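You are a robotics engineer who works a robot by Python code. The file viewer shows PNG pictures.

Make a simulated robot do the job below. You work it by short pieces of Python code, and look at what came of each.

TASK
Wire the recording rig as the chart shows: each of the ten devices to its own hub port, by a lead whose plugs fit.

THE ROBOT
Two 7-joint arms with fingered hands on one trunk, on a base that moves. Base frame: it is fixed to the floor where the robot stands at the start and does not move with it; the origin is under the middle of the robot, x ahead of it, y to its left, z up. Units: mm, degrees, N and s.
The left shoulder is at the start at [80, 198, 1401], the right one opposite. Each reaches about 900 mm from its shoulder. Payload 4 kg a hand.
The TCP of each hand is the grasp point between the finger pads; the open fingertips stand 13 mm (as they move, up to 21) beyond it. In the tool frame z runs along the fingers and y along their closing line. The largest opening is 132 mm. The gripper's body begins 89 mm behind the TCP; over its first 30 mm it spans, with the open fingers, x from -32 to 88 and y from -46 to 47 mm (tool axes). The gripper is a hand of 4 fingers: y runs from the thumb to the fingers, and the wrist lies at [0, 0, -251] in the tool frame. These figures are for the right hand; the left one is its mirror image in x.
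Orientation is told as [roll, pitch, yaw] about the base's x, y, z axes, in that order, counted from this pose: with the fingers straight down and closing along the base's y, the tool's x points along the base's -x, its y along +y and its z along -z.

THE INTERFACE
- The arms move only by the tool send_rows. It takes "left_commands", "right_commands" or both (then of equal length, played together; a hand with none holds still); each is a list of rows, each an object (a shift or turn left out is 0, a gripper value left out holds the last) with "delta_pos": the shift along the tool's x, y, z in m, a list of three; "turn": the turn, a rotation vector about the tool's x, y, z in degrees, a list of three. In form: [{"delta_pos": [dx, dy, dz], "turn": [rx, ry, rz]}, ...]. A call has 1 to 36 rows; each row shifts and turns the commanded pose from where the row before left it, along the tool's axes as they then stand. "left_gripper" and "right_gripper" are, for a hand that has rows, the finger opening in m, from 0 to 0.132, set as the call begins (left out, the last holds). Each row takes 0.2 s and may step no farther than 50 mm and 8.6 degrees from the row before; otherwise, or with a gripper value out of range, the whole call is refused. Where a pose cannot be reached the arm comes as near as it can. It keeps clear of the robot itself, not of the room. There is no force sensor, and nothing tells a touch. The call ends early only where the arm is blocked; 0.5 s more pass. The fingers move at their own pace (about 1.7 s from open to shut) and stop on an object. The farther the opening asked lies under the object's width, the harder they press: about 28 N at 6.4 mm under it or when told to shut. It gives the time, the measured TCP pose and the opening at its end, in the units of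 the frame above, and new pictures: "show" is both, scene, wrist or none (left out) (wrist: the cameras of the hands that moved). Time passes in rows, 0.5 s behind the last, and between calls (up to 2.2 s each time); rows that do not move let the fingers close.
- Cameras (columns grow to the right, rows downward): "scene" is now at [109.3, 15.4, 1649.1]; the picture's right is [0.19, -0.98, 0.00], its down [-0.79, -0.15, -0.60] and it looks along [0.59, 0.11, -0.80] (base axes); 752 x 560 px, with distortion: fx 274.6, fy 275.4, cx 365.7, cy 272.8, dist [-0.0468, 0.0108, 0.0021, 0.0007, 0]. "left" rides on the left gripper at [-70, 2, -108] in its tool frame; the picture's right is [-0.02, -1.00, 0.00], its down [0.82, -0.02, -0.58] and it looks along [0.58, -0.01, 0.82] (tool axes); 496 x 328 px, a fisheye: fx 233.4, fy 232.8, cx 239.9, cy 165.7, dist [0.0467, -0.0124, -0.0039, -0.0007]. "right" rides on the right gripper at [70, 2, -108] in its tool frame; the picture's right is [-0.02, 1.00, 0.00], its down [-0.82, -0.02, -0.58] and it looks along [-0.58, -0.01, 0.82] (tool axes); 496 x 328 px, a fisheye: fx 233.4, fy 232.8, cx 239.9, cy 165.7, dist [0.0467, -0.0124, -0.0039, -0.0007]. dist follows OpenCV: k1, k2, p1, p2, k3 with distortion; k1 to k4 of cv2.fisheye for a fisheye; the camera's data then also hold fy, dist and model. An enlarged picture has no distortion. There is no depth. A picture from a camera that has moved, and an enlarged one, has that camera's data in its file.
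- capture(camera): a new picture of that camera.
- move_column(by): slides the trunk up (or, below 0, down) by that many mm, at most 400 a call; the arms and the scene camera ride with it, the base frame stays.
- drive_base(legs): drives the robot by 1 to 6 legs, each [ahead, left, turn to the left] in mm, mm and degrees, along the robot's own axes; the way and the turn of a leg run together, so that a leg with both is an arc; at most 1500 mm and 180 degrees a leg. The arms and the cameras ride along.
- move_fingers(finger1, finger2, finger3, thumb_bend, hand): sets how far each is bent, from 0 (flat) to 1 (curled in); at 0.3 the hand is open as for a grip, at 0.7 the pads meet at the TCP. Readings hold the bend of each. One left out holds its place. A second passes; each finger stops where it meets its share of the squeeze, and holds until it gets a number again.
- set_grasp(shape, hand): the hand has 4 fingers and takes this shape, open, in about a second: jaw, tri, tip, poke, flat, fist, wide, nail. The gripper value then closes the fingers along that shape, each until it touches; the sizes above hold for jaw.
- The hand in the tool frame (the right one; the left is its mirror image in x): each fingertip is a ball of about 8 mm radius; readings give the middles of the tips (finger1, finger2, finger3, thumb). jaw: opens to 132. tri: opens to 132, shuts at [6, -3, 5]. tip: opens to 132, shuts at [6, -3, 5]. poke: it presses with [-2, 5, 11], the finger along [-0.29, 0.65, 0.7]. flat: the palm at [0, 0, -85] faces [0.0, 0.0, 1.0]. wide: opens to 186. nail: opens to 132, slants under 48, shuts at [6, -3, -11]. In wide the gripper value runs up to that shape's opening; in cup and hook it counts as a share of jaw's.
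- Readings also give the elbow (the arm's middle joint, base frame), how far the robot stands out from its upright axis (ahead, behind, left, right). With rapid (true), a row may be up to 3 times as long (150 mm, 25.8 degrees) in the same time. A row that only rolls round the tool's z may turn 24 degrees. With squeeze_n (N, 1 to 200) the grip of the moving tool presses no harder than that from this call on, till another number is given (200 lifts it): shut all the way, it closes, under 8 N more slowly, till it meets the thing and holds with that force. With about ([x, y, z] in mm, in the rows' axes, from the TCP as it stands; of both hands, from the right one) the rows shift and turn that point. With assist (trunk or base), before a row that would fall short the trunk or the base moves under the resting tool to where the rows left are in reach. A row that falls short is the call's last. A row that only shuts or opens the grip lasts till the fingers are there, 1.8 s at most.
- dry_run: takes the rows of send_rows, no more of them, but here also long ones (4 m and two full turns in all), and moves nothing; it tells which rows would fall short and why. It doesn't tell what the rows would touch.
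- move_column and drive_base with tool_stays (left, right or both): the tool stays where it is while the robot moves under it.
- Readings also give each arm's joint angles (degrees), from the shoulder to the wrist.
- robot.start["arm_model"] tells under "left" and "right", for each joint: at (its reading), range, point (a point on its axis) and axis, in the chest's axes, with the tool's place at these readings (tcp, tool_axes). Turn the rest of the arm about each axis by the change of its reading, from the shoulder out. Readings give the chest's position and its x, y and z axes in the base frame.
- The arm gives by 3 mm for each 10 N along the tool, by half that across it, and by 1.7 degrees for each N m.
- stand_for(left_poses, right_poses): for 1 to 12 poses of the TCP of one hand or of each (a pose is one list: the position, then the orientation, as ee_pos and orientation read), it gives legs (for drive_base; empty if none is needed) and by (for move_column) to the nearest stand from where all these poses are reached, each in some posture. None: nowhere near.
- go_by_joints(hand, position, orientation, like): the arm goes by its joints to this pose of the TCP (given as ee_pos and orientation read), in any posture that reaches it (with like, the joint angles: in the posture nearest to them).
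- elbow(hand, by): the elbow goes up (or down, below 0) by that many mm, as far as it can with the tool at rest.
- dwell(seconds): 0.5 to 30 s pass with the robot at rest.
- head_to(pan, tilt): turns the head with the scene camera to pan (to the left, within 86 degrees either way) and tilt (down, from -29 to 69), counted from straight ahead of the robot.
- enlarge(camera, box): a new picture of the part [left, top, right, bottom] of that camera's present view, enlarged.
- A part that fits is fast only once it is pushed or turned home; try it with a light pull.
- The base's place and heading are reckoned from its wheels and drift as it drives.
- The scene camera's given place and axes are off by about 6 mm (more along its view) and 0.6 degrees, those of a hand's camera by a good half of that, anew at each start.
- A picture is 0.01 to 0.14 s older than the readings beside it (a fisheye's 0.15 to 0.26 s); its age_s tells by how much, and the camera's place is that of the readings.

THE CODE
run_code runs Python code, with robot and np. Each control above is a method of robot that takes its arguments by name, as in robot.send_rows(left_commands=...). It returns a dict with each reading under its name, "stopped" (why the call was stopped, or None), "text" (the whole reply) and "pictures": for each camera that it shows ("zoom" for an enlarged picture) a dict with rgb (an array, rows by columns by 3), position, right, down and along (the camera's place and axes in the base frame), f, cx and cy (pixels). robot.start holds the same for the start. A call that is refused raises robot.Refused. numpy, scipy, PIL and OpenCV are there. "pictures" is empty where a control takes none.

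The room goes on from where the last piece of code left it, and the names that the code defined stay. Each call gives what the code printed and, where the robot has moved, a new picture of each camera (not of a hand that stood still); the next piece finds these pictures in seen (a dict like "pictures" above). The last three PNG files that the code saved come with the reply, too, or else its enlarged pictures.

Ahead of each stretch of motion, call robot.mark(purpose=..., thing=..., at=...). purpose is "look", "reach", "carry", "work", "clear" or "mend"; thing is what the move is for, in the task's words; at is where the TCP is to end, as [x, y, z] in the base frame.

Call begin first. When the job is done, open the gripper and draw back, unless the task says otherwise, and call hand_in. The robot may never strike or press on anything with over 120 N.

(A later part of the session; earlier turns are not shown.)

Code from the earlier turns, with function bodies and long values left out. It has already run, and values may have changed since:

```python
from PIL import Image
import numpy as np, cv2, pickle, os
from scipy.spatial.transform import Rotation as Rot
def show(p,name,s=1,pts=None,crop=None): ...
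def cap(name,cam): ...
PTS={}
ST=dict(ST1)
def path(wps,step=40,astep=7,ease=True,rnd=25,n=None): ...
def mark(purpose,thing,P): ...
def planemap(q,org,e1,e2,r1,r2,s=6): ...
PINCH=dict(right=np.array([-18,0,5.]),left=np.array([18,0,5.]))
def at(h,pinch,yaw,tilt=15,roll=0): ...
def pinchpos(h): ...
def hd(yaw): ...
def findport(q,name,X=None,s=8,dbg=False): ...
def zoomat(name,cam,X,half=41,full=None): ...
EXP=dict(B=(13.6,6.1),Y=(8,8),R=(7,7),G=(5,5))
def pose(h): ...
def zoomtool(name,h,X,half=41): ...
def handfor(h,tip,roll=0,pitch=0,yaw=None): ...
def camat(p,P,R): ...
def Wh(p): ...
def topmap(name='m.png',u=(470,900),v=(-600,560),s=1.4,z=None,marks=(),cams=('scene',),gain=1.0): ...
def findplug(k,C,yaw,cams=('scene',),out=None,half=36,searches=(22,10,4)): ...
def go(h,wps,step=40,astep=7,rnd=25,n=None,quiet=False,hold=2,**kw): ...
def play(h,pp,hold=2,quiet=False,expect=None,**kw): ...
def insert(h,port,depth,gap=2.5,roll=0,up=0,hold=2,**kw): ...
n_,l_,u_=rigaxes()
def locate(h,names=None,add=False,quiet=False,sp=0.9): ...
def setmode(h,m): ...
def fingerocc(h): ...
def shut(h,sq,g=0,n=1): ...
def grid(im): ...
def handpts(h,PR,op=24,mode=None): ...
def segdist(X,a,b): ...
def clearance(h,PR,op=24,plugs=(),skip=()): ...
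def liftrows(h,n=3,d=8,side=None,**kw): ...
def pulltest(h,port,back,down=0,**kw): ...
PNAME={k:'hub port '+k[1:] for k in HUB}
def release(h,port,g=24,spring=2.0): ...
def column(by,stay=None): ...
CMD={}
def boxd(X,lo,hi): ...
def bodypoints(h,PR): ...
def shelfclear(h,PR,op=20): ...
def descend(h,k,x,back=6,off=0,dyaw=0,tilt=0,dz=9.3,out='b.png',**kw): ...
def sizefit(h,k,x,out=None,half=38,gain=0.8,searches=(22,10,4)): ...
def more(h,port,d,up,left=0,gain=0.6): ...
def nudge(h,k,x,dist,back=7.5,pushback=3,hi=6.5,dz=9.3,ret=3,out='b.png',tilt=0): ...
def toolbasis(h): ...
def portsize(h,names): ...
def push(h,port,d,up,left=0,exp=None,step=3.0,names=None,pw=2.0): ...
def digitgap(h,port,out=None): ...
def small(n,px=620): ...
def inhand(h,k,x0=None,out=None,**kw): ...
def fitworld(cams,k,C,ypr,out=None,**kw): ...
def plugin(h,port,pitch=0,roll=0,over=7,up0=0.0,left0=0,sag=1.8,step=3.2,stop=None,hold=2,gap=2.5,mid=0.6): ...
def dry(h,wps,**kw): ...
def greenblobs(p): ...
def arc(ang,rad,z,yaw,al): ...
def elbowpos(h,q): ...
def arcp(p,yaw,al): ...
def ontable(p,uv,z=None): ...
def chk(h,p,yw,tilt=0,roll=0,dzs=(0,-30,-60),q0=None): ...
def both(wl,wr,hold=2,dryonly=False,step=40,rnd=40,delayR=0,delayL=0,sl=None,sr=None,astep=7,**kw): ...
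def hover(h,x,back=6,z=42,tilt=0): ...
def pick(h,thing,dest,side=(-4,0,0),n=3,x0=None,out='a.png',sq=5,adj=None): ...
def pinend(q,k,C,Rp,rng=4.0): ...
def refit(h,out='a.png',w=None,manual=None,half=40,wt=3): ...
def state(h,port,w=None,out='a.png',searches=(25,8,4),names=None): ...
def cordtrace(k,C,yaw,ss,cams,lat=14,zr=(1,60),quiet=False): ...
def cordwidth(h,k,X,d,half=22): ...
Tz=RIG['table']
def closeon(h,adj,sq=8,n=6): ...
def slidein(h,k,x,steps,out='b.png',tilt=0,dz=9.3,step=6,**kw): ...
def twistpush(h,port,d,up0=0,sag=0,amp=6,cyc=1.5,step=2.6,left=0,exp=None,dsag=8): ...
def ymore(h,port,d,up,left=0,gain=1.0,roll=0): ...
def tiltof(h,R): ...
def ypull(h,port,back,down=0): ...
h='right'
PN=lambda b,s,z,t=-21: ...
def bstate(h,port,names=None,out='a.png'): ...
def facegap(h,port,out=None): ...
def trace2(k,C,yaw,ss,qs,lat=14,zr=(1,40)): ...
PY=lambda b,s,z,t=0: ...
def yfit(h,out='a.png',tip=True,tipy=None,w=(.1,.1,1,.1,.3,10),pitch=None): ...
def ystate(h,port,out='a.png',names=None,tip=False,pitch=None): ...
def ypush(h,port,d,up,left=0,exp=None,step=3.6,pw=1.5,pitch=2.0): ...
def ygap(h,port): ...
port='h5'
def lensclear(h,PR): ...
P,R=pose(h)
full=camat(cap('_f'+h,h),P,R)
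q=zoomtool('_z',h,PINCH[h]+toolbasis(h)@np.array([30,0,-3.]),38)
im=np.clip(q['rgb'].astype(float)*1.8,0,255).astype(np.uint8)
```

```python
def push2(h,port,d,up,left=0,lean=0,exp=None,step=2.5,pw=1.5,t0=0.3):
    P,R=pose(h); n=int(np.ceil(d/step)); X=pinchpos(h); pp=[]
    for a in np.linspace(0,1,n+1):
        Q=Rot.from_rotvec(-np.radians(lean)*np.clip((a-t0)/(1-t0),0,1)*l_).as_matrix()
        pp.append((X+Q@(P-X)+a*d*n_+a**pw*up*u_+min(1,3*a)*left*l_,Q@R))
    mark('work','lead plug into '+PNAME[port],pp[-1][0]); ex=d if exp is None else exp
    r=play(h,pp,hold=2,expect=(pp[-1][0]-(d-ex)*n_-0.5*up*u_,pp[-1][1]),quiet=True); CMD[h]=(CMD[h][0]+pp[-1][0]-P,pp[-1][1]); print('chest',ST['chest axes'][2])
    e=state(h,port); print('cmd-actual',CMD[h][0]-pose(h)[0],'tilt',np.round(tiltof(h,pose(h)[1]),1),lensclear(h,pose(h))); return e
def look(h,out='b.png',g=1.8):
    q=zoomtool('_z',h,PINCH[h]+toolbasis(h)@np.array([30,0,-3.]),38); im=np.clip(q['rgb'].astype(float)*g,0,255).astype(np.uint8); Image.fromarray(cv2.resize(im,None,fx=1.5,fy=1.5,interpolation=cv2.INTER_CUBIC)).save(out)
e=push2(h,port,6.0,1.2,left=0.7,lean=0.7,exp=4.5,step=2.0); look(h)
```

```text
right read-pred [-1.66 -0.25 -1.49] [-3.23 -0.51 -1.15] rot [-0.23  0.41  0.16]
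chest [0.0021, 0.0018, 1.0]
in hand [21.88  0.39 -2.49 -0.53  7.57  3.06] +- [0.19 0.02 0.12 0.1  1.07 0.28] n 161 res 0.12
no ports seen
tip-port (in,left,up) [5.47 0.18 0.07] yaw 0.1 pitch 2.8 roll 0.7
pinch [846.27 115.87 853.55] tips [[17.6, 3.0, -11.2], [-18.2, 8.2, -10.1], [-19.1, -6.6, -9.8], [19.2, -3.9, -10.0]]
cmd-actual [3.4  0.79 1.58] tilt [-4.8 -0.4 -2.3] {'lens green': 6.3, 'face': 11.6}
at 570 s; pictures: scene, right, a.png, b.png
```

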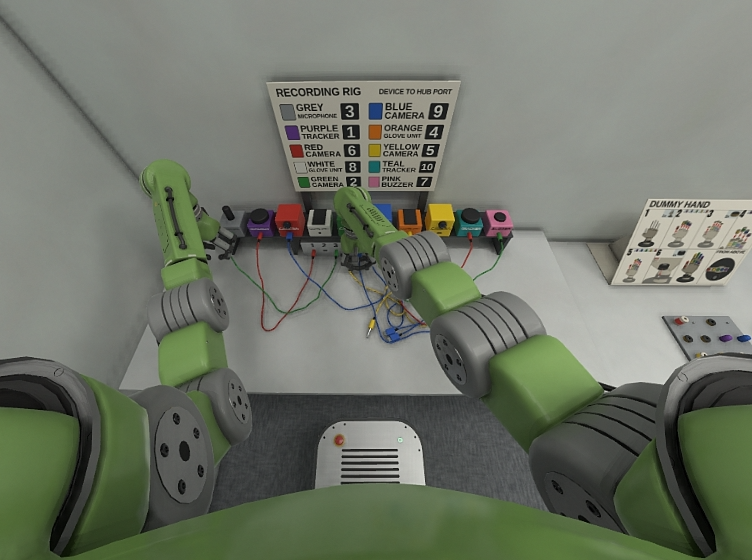

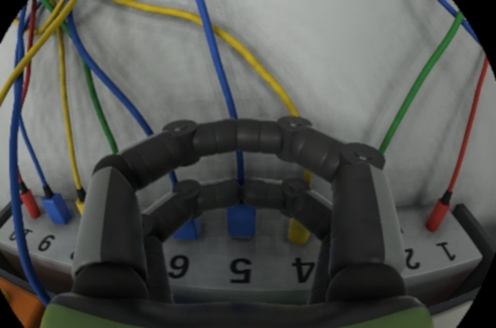

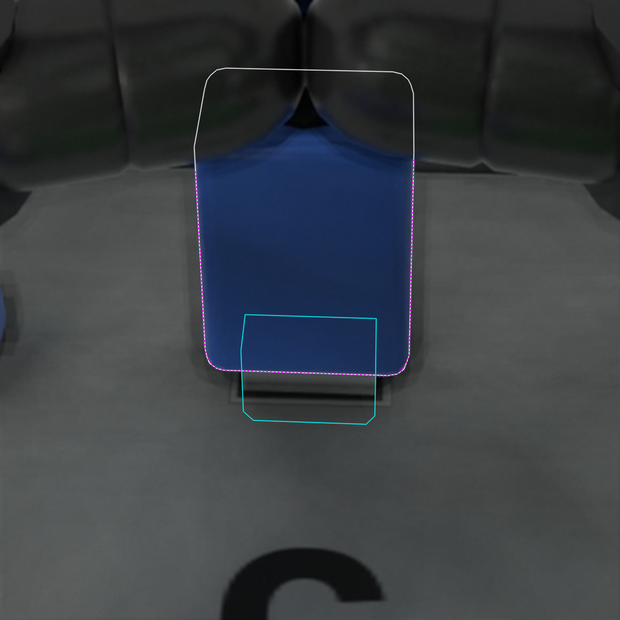

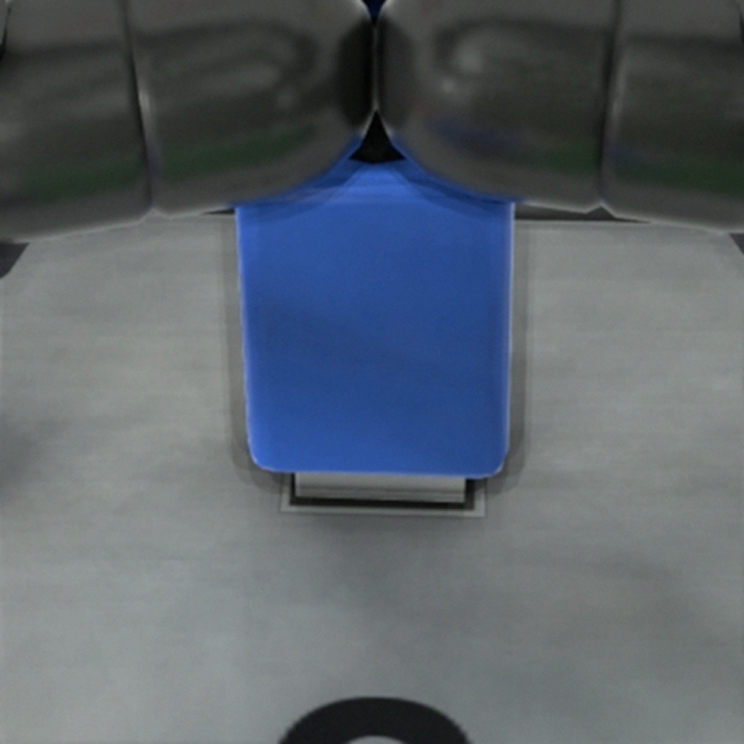

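```python
e=push2(h,port,9.3,1.9,left=0.1,lean=1.9,exp=5.0,step=1.9,pw=1.0,t0=0.1); look(h); digitgap(h,port)
```

```text
right read-pred [-0.61 -0.64 -0.13] [-1.14 -0.4  -1.11] rot [-0.28  0.11  0.09]
chest [-0.0003, 0.0012, 1.0]
in hand [21.49  0.24 -2.91 -0.58  6.43  2.8 ] +- [0.2  0.02 0.12 0.11 1.16 0.29] n 156 res 0.13
no ports seen
tip-port (in,left,up) [ 9.8  -0.03  1.25] yaw 0.1 pitch 3.5 roll 0.2
pinch [850.9  115.76 854.19] tips [[17.6, 3.0, -11.2], [-18.2, 8.2, -10.1], [-19.1, -6.6, -9.8], [19.2, -3.9, -10.0]]
cmd-actual [8.09 0.97 2.81] tilt [-3.  -0.3 -2.6] {'lens green': 6.1, 'face': 11.7}
edge 5.25 print 19.10 gap 13.85
at 574 s; pictures: scene, right, a.png, b.png
```

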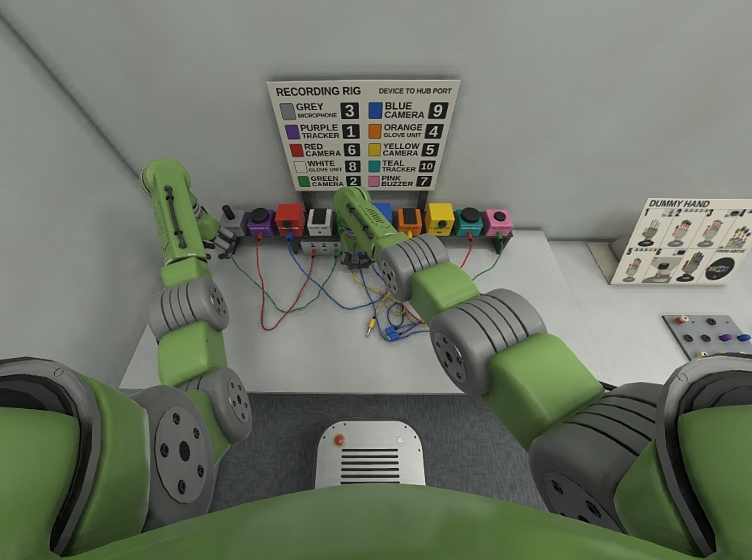

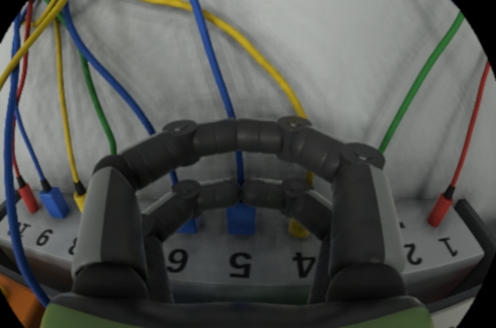

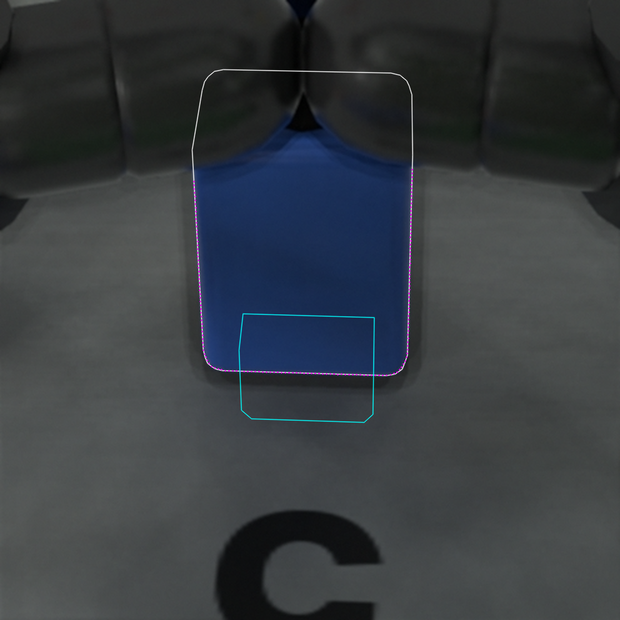

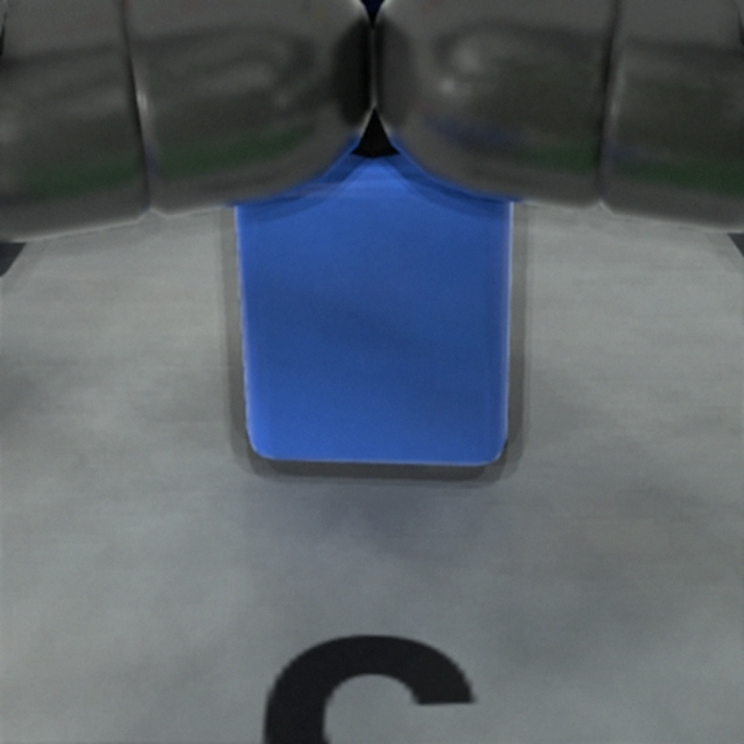

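```python
P,R=pose(h); full=camat(cap('_f'+h,h),P,R); ims=[]
for pt in ['h5','h6','h9']:
    q=camat(zoomat('_dg',h,PTS[pt]+10*u_,34,full),P,R); im=planemap(q,PTS[pt],-l_,u_,(-14,14),(-6,30),12); ims.append(np.clip(im[::-1]*1.8,0,255).astype(np.uint8))
    try: digitgap(h,pt)
    except Exception as ex: print(ex)
Image.fromarray(np.hstack(ims)).save('b.png')
```

```text
edge 5.25 print 19.10 gap 13.85
edge 6.00 print 19.15 gap 13.15
edge 6.15 print 19.35 gap 13.20
at 576 s; pictures: b.png
```

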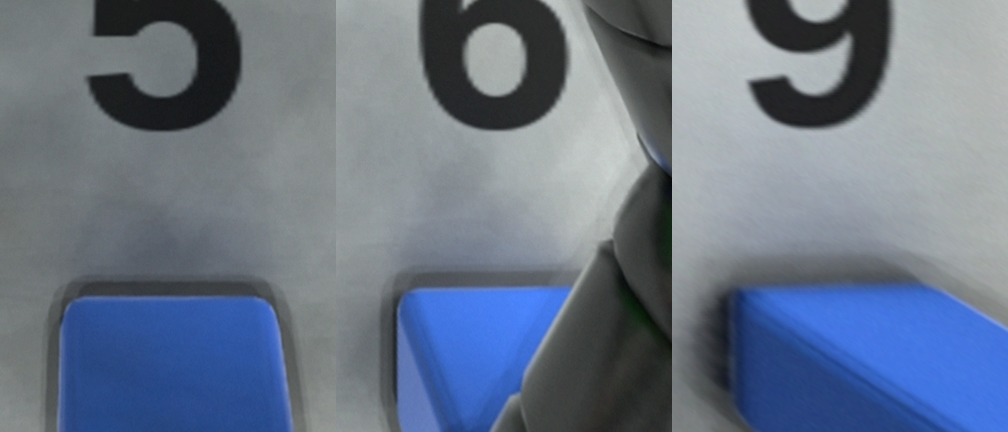

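```python
e=push2(h,port,2.2,1.3,left=0,lean=0,exp=0.6,step=1.1,pw=0.6); digitgap(h,port); look(h)
```

```text
right read-pred [-0.64 -0.53 -0.2 ] [-1.16 -0.15 -1.2 ] rot [0.03 0.11 0.03]
chest [-0.0003, 0.0014, 1.0]
in hand [21.59  0.42 -3.29 -0.43  5.64  2.77] +- [0.2  0.02 0.12 0.1  1.13 0.29] n 155 res 0.13
no ports seen
tip-port (in,left,up) [10.1   0.05  0.77] yaw 0.3 pitch 2.6 roll 0.2
pinch [851.12 115.61 854.49] tips [[17.6, 3.0, -11.2], [-18.2, 8.2, -10.1], [-19.1, -6.6, -9.8], [19.2, -3.9, -10.0]]
cmd-actual [10.09  1.1   3.77] tilt [-3.1 -0.3 -2.6] {'lens green': 5.6, 'face': 11.2}
edge 5.40 print 19.10 gap 13.70
at 579 s; pictures: scene, a.png, b.png
```

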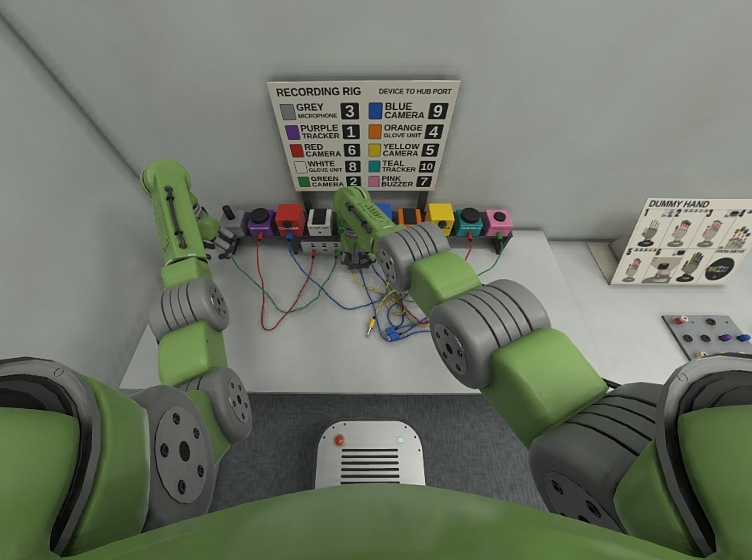

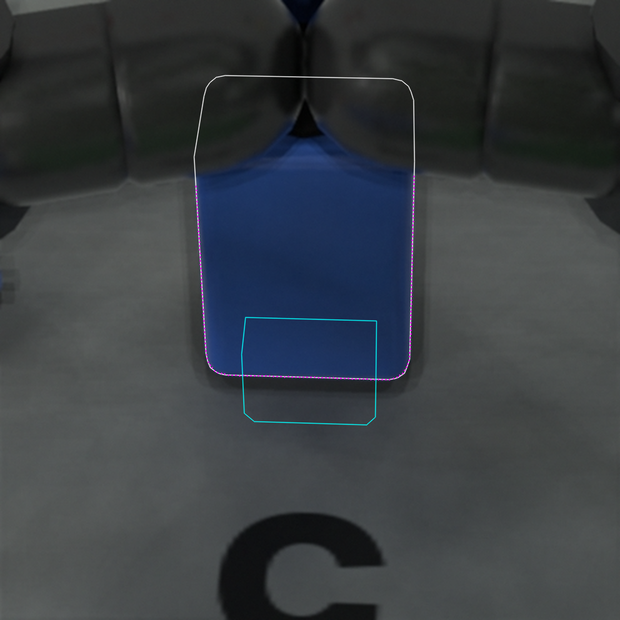

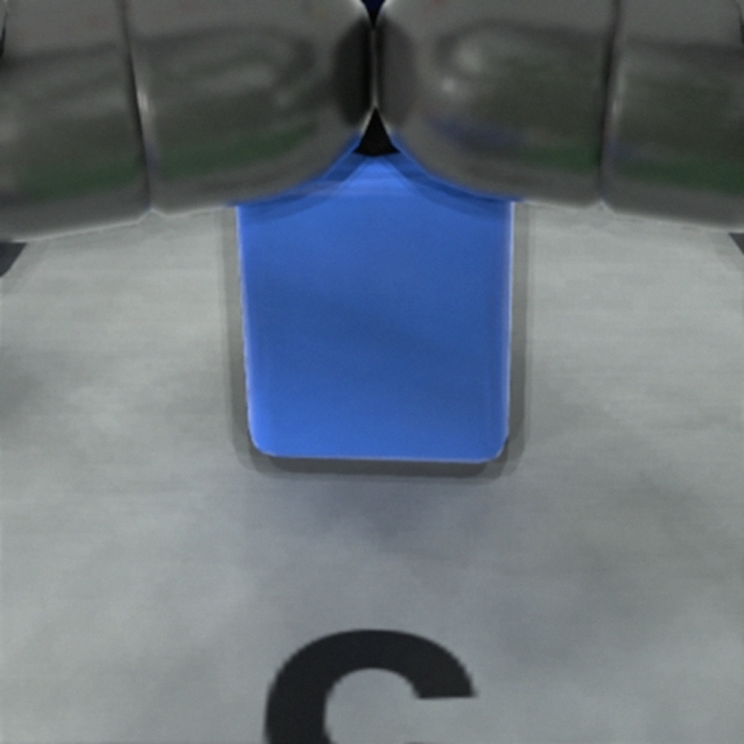

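```python
P,R=pose(h); mark('work','plug in hub port 5: light pull',P-2*n_); d=-13.0*n_-3.0*u_-0.6*l_
r=play(h,[(P,R),(P+d/3,R),(P+2*d/3,R),(P+d,R)],hold=2,expect=(P-0.8*n_,R),quiet=True); CMD[h]=(CMD[h][0]+d,CMD[h][1])
e=state(h,port); print('cmd-actual',CMD[h][0]-pose(h)[0]); digitgap(h,port); look(h); print(ST['right_joint angles'])
```

```text
right read-pred [1.78 0.09 0.61] [-1.11  1.17 -0.08] rot [ 0.27 -0.6  -0.23]
in hand [21.91  0.48 -3.77 -0.35  3.79  2.54] +- [0.21 0.02 0.13 0.1  1.12 0.29] n 153 res 0.14
no ports seen
tip-port (in,left,up) [9.71 0.11 0.32] yaw 0.0 pitch 1.3 roll 0.2
pinch [850.36 115.78 854.8 ] tips [[17.6, 3.0, -11.2], [-18.2, 8.2, -10.1], [-19.1, -6.6, -9.8], [19.2, -3.9, -10.0]]
cmd-actual [-2.27  0.37  0.65]
edge 4.85 print 18.15 gap 13.30
[-23.5, 55.2, -0.6, 28.8, 31.6, -104.3, -33.3]
at 581 s; pictures: scene, a.png, b.png
```

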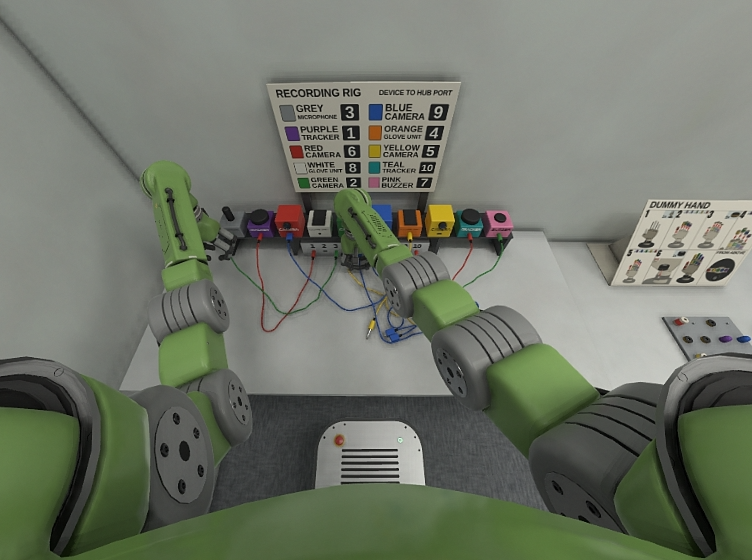

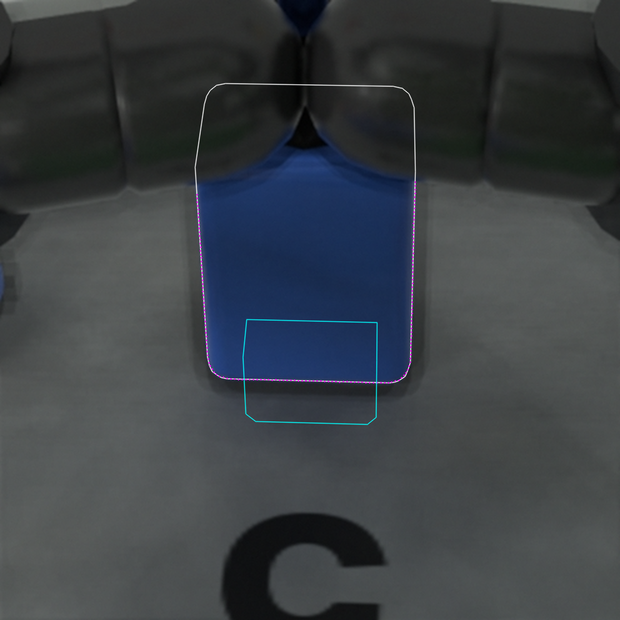

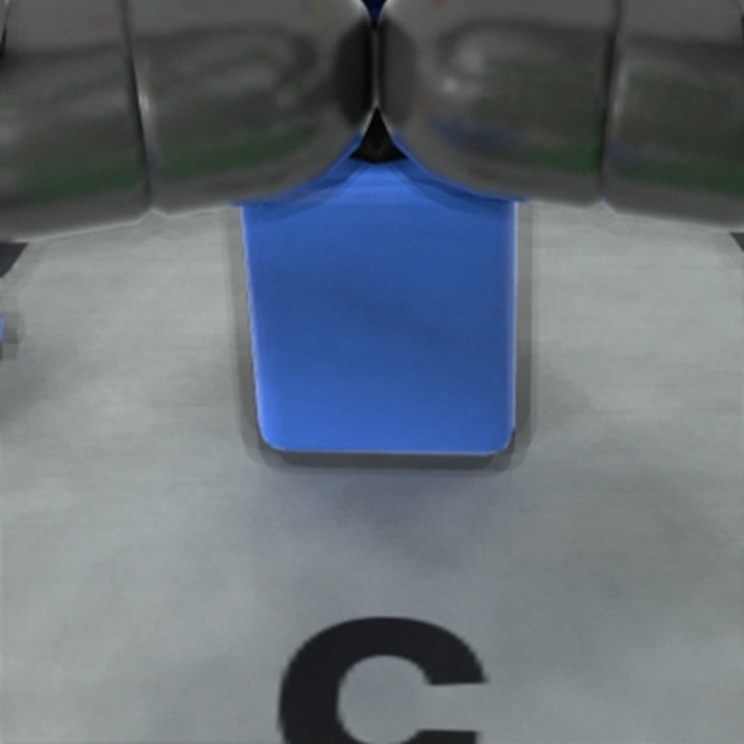

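```python
x41=findplug('B',np.array([628,-281,0.]),-85,out='a.png'); print(x41)
chk(h,x41[:3]+[0,0,3],x41[3],dzs=(0,))
p0=pinchpos(h)
w=[at(h,p0+[-12,0,12],0,-1.5,-1),at(h,[760,116,895],-3,0),at(h,[695,50,915],-18,0),at(h,[665,-150,905],-60,0),hover(h,x41,back=10,z=50)]
pp=dry(h,w,step=42,rnd=35)
```

```text
plug [ 628.   -281.    826.01  -85.      0.      0.  ] n [0] res nan
[ 628.   -281.    826.01  -85.      0.      0.  ]
right [ 628. -281.  829.] -85.0 (0, [24, -12, 34, 84, 49, -133, 19], np.float64(0.0))
16 rows
every row is in reach
right fingertips at the last pose, as now bent (base frame): [[656.0, -111.0, 871.0], [671.0, -145.0, 870.0], [656.0, -149.0, 870.0], [649.0, -112.0, 871.0]]
at 584 s; pictures: scene, a.png
```

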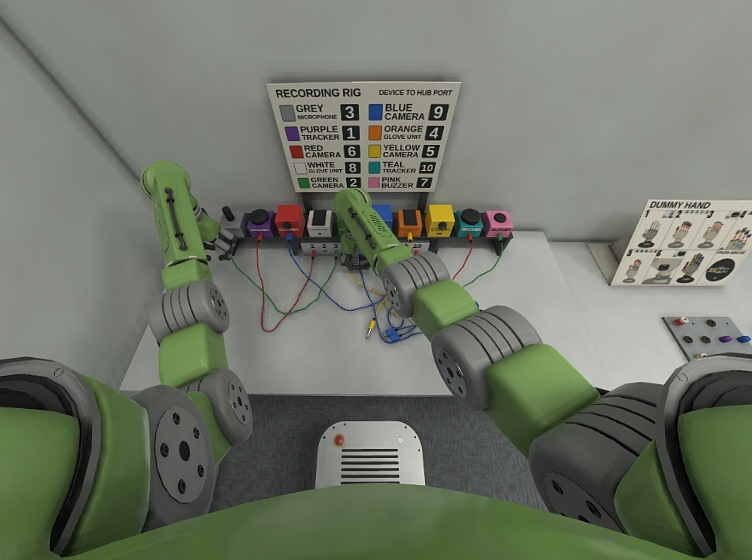

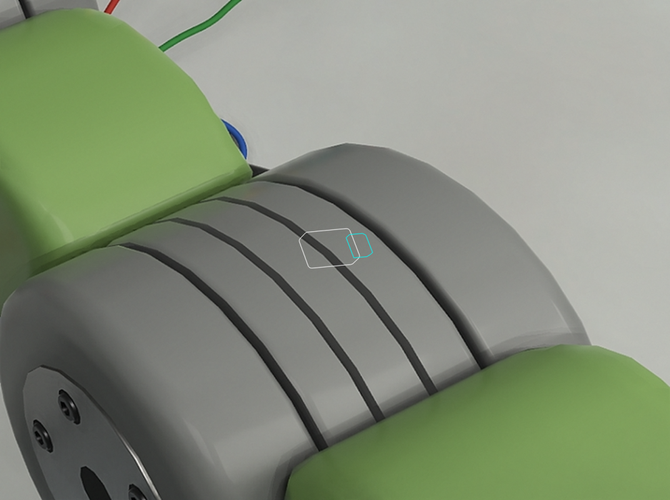

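```python
p0=release(h,port,g=9,spring=1.5)
w[0]=at(h,p0+[-12,0,12],0,-1.5,-1)
mark('reach','blue plug for the yellow camera',hover(h,x41,back=7,z=9)[0])
r=go(h,w,step=42,rnd=35)
topmap('m.png',u=(500,800),v=(-330,170),s=2.6)
x41=findplug('B',x41[:3],x41[3],cams=(h,),out='a.png',searches=(70,35,14,4))
```

```text
t 585.5 w 8.4 [[18.1, 12.1, -11.6], [-17.7, 11.9, -10.6], [-18.2, -13.9, -10.7], [19.0, -12.2, -10.8]]
  right read-pred [-2.41 -1.07 -0.81] [-4.81  1.39 -0.4 ] rot [-0.06  0.05 -0.15]
t 590.0 stopped None
right pinch [ 623.66 -270.88  869.76] tilt 0.1 q [23.2, -22.8, 54.8, 75.2, 51.3, -136.4, 23.2] tips [[-17.7, 11.9, -10.6], [-17.4, -12.5, -10.9]] bend [0.73, 0.73, 0.72, 0.58]
plug [ 628.   -281.    826.01  -85.      0.      0.  ] n [0] res nan
at 590 s; pictures: scene, right, m.png, a.png
```

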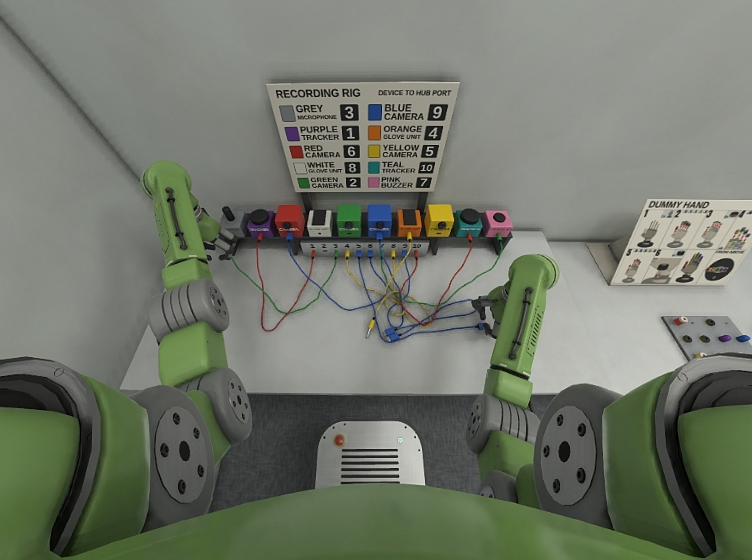

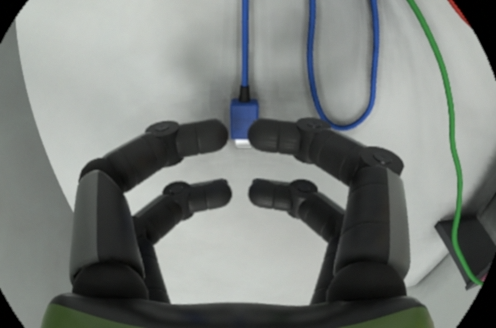

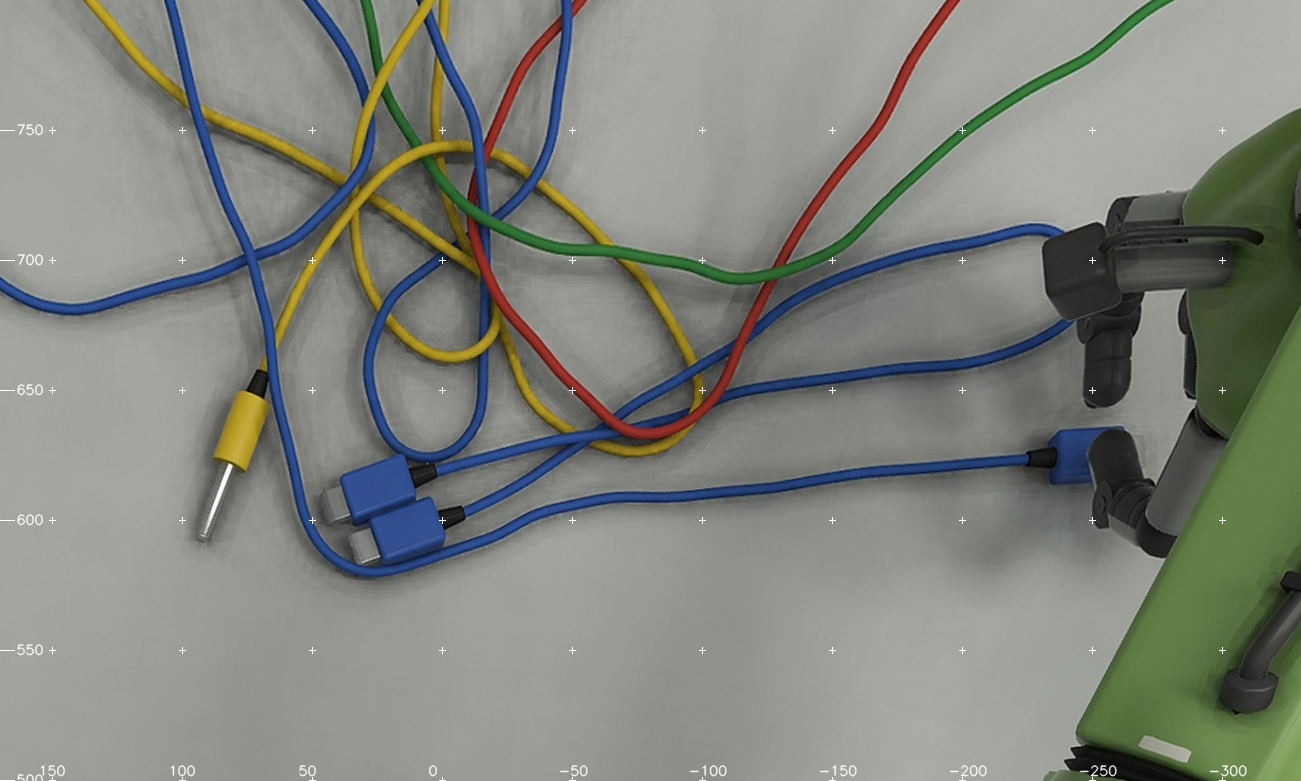

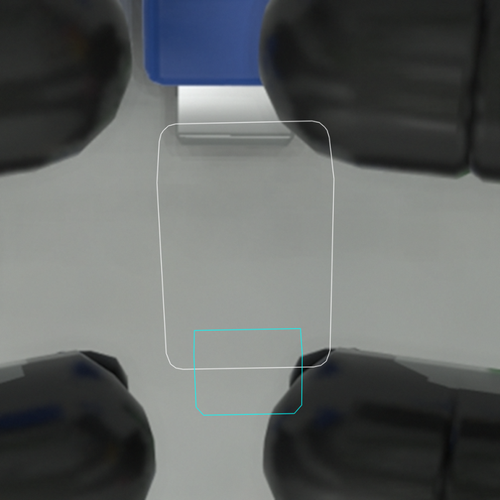

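```python
xx=findplug('B',np.array([596,11.5,0.]),112,out='a.png',half=20,searches=(8,4)); xy=findplug('B',np.array([611,25,0.]),110,half=20,searches=(8,4))
x41=findplug('B',np.array([625,-247,0.]),-87,cams=('right',),searches=(40,22,10,4))
hl='left'
def PX(x,b,s,z,t=0,dy=0,r=0,h='left'):
    return at(h,np.r_[x[:2],Tz+z]-b*hd(x[3])+s*hd(x[3]+90),x[3]+dy,t,r)
wl=[at(hl,[730,410,972],22,0),at(hl,[625,130,918],80,-8),PX(xx,22,0,46,-16)]
pp=dry(hl,wl,step=44,rnd=50)
chk(hl,np.array([520,0,829.])-20*hd(152),152,dzs=(0,)); chk(hl,np.array([520,0,832.])-22*hd(152),152,tilt=-20,dzs=(0,))
```

```text
plug [597.12  13.41 826.01 109.37  -0.     0.  ] n [39] res 0.58
plug [610.5   24.67 826.01 109.4   -0.     0.  ] n [46] res 0.45
plug [ 624.62 -245.86  826.01  -86.81    0.      0.  ] n [175] res 0.25
18 rows
every row is in reach
left fingertips at the last pose, as now bent (base frame): [[628.0, 88.0, 875.0], [611.0, 118.0, 866.0], [578.0, 99.0, 866.0], [595.0, 69.0, 875.0]]
left [538.  -9. 829.] 152 (0, [-49, -24, 82, 29, 33, -105, 144], np.float64(0.0))
left [539. -10. 832.] 152 (0, [-54, -33, 60, 71, 20, -95, 145], np.float64(0.0))
at 590 s; pictures: scene, a.png
```

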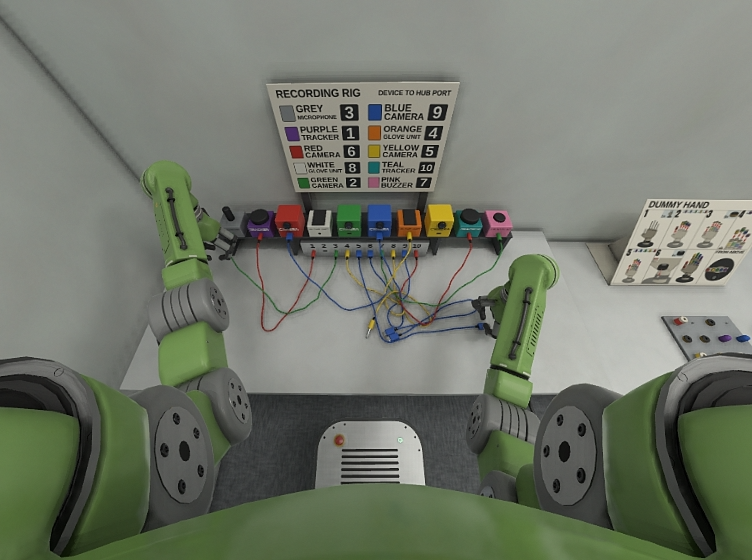

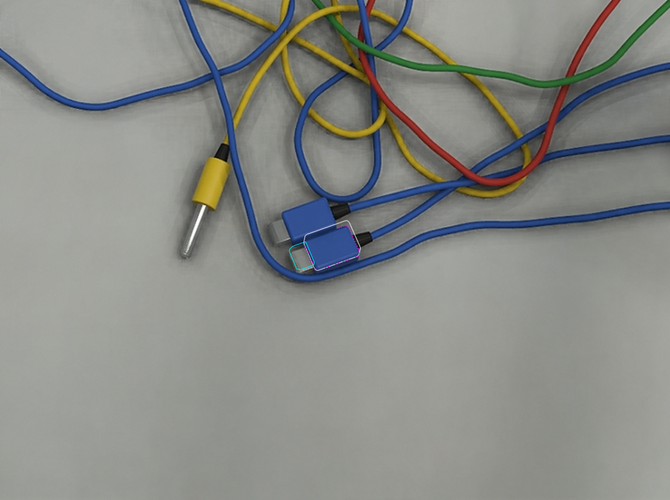

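```python
h='left'; xx=np.array([596,11.5,826,112,0,0.])
wl=[at(h,[730,410,972],22,0),at(h,[625,130,918],80,-8),PX(xx,22,0,46,-16)]
mark('reach','blue plug for hub port 2',PX(xx,21,0,12,-20)[0])
r=go(h,wl,step=44,rnd=50,gl=12)
topmap('m.png',u=(540,690),v=(-100,80),s=5,cams=(h,))
p=zoomat('_z',h,np.array([605,0,826.]),70,Wh(cap('_f'+h,h))); show(p,'b.png',s=1.6)
```

```text
left read-pred [0.5  1.8  0.09] [0.71 2.14 0.1 ] rot [-0.12 -0.01 -0.12]
t 594.6 stopped None
left pinch [604.86  -6.98 866.36] tilt 16.1 q [-39.7, -29.8, 83.2, 41.9, 37.3, -97.2, 90.9] tips [[18.4, 14.6, -10.6], [18.0, -14.0, -10.8]] bend [0.72, 0.72, 0.72, 0.56]
at 595 s; pictures: scene, left, m.png, b.png
```

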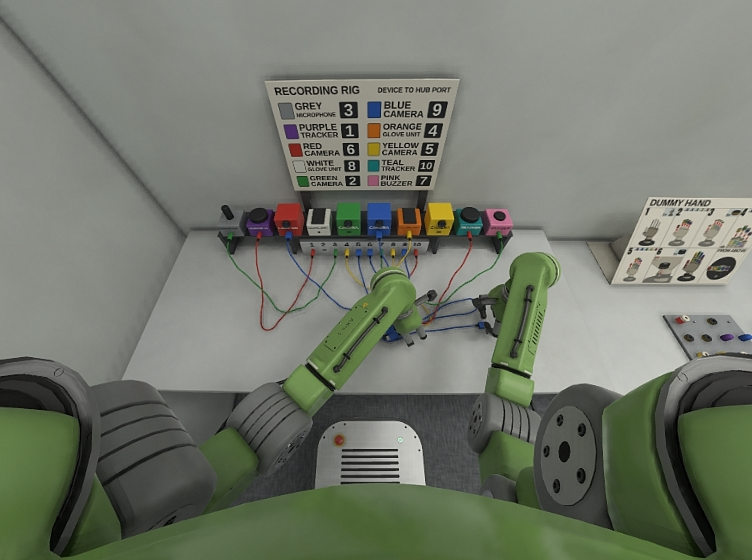

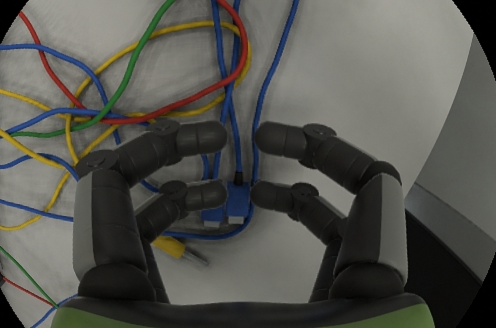

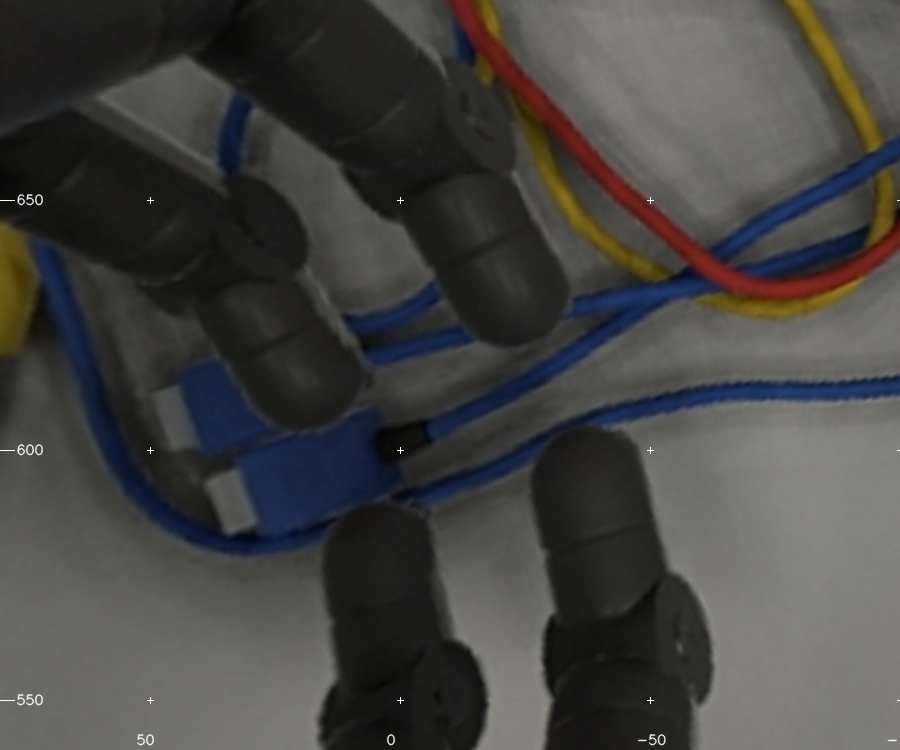

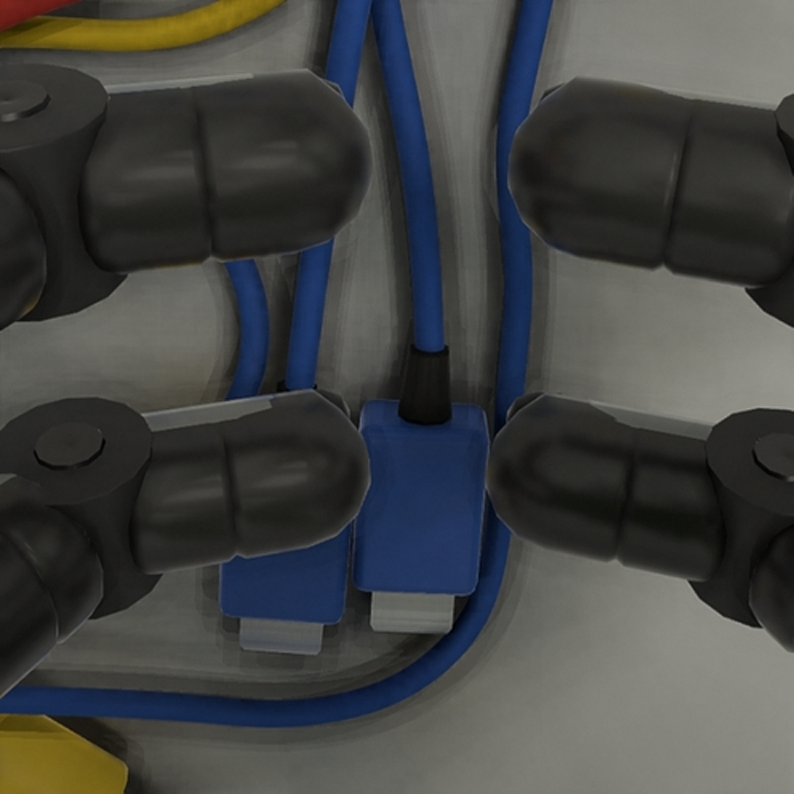

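```python
xx=findplug('B',np.array([596,14,0.]),110,cams=(h,),out='a.png',searches=(14,8,4),half=30); xx=sizefit(h,'B',xx,searches=(6,4),half=30)
d=pinchpos(h)-np.r_[xx[:2],Tz]; print('back,left,z',-d@hd(xx[3]),d@hd(xx[3]+90),d[2])
```

```text
plug [595.93  15.28 824.69 109.6    0.    -0.  ] n [181] res 0.27
plug [595.93  15.28 824.68 109.63   0.    -0.  ] n [179] res 0.26
height corr 1.06
plug [595.98  15.15 826.01 109.66  -0.    -0.  ] n [176] res 0.24
back,left,z 23.82729785980404 -0.9166199592784867 47.112271584449104
at 595 s; pictures: a.png
```

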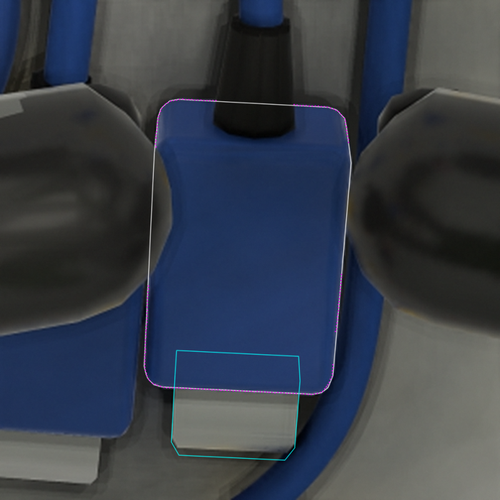

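```python
r=go(h,[PX(xx,22.5,-0.4,22,-20),PX(xx,22,-0.4,11.5,-20)],step=10,astep=4,rnd=5,gl=8.5)
x2=findplug('B',xx[:3],xx[3],cams=(h,),searches=(30,14,8,4),half=36)
d=pinchpos(h)-np.r_[x2[:2],Tz]; print('back,left,z',-d@hd(x2[3]),d@hd(x2[3]+90),d[2])
p=zoomat('_z',h,np.array([603,-2,826.]),64,Wh(cap('_f'+h,h))); im=np.clip(p['rgb']*1.4,0,255).astype(np.uint8); Image.fromarray(cv2.resize(im,None,fx=1.6,fy=1.6,interpolation=cv2.INTER_CUBIC)).save('b.png')
```

```text
left read-pred [ 0.27 -1.77 -0.25] [ 0.33 -2.22  0.16] rot [0.4  0.05 0.27]
t 596.1 stopped None
left pinch [603.85  -6.66 831.93] tilt 19.6 q [-38.5, -30.5, 77.5, 43.0, 35.9, -87.1, 82.3] tips [[17.9, 11.2, -11.3], [18.3, -12.2, -11.3]] bend [0.73, 0.73, 0.73, 0.58]
plug [595.2   13.94 826.01 108.68  -0.    -0.  ] n [141] res 0.16
back,left,z 22.287659476889498 -1.594911071665883 11.6153168386802
at 596 s; pictures: scene, left, b.png
```

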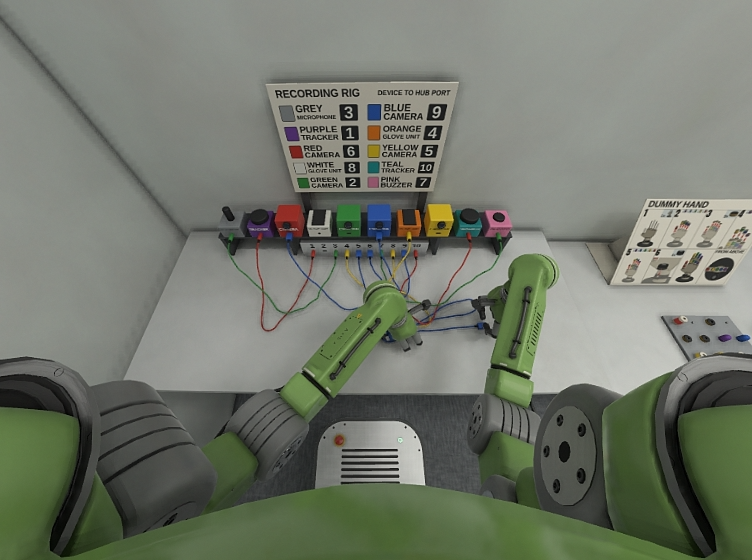

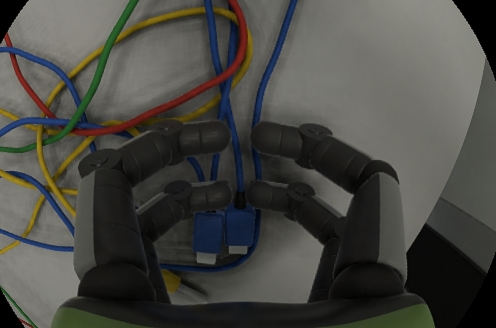

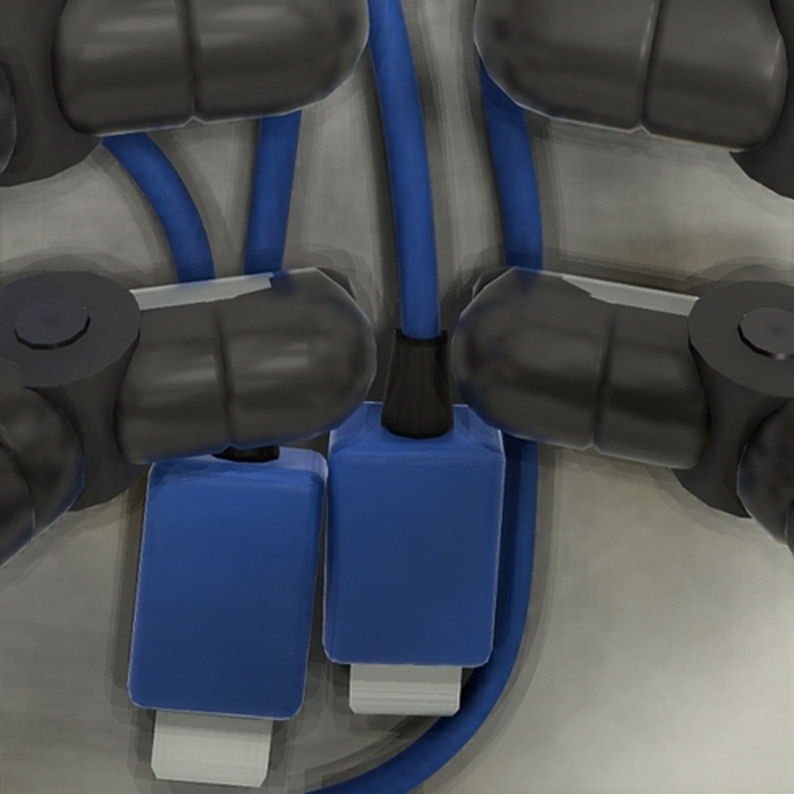

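```python
f=hd(x2[3]); lf=hd(x2[3]+90)
r=closeon(h,0.8*f+0.4*lf+[0,0,-0.5],sq=8,n=4)
dest=np.array([520,0,Tz])-23*hd(152)+[0,0,11.8]
mark('carry','blue plug for hub port 2, aside to a free spot',at(h,dest,152,-17)[0])
p0=pinchpos(h)
pp=path([pose(h),at(h,p0+1*lf+[0,0,7],110,-19.5),at(h,p0+14*lf+[0,0,15],117,-19)],step=8,rnd=4,ease=False)
r=play(h,pp,hold=1,squeeze_n=14,gl=0)
p=cap('l',h); show(p,'b.png',s=2); print(ST['left_fingertips'])
```

```text
w 0.0 [[-18.1, 5.9, -10.3], [18.2, 7.8, -10.5], [18.7, -7.4, -10.9], [-17.7, -5.2, -11.0]]
  left read-pred [ 1.06  1.59 -2.3 ] [-0.13 -0.23 -2.71] rot [-0.33 -0.11  0.11]
t 598.9 stopped None
left pinch [590.13 -10.17 845.07] tilt 19.3 q [-41.3, -34.9, 81.2, 45.2, 32.9, -87.4, 93.0] tips [[18.2, 7.8, -10.5], [18.0, -6.1, -10.7]] bend [0.75, 0.74, 0.75, 0.84]
[[-18.1, 5.9, -10.3], [18.2, 7.8, -10.5], [18.0, -6.1, -10.7], [-17.7, -5.2, -11.0]]
at 599 s; pictures: scene, left, b.png
```

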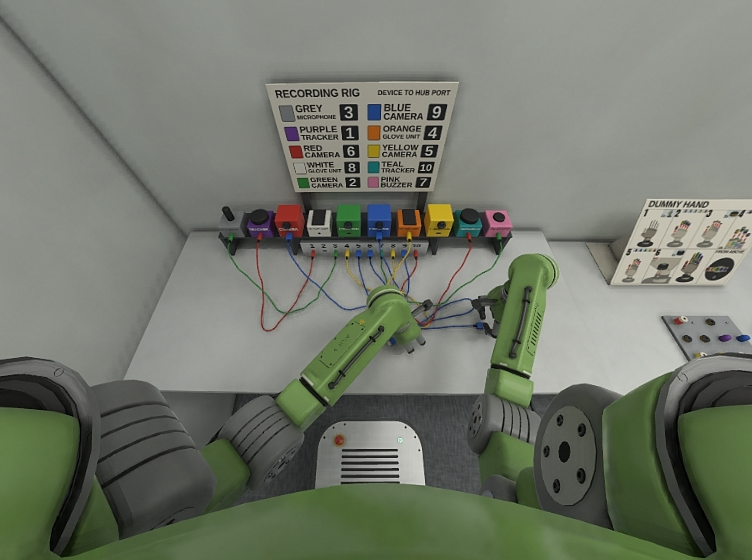

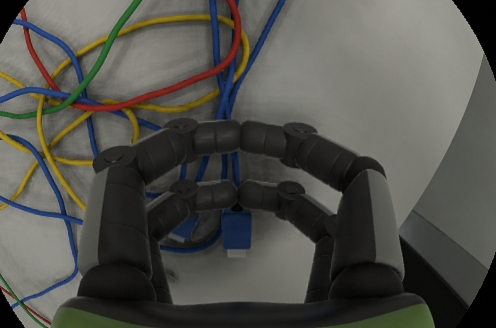

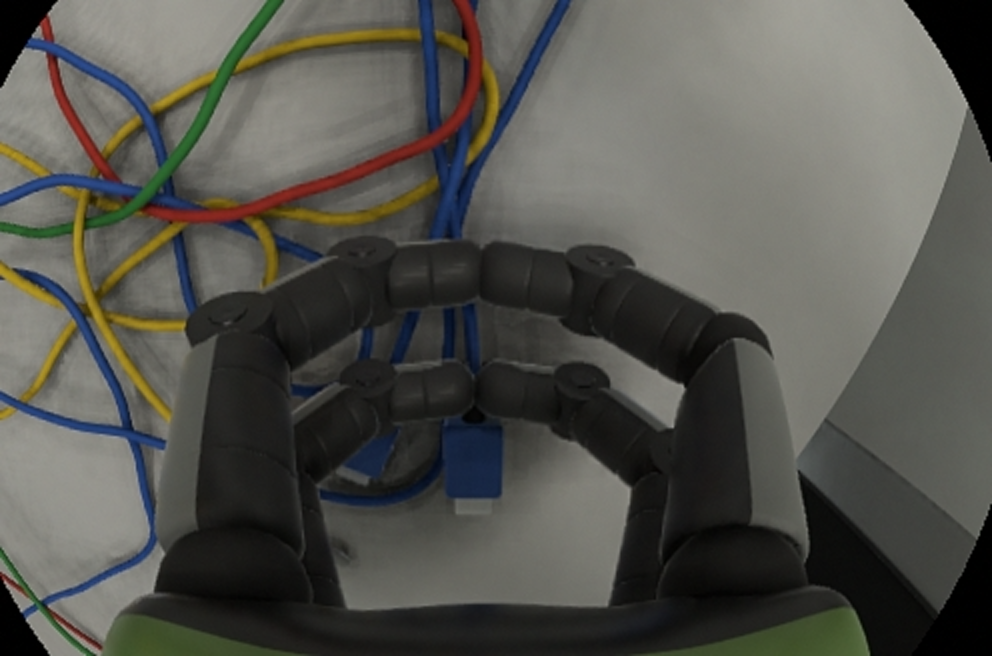

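```python
w=[at(h,dest+[10,-1,9],146,-18),at(h,dest+[0,0,0.6],152,-18)]
pp=dry(h,w,step=16,astep=7,rnd=6)
r=go(h,w,step=16,astep=7,rnd=6,hold=2)
xx=findplug('B',np.array([520,0,0.]),150,cams=(h,),out='a.png',searches=(40,22,10,4))
d=pinchpos(h)-np.r_[xx[:2],Tz]; print('back,left,z',-d@hd(xx[3]),d@hd(xx[3]+90),d[2])
topmap('m.png',u=(480,720),v=(-130,130),s=3.6,cams=(h,),gain=1.3)
```

```text
7 rows
every row is in reach
left fingertips at the last pose, as now bent (base frame): [[566.0, 88.0, 843.0], [534.0, 100.0, 833.0], [530.0, 87.0, 833.0], [563.0, 77.0, 843.0]]
  left read-pred [-0.79 -0.12  0.77] [ 0.36 -0.33  0.49] rot [ 0.11  0.27 -0.16]
t 600.8 stopped None
left pinch [540.25 -10.87 833.13] tilt 17.7 q [-53.5, -42.9, 85.7, 45.8, 17.2, -86.2, 141.8] tips [[18.2, 7.8, -10.5], [18.0, -6.1, -10.7]] bend [0.75, 0.74, 0.75, 0.83]
plug [519.11   1.8  826.01 150.95  -0.    -0.  ] n [219] res 0.66
back,left,z 24.634448821894225 0.8103852992538182 12.817001175151404
at 601 s; pictures: scene, left, a.png, m.png
```

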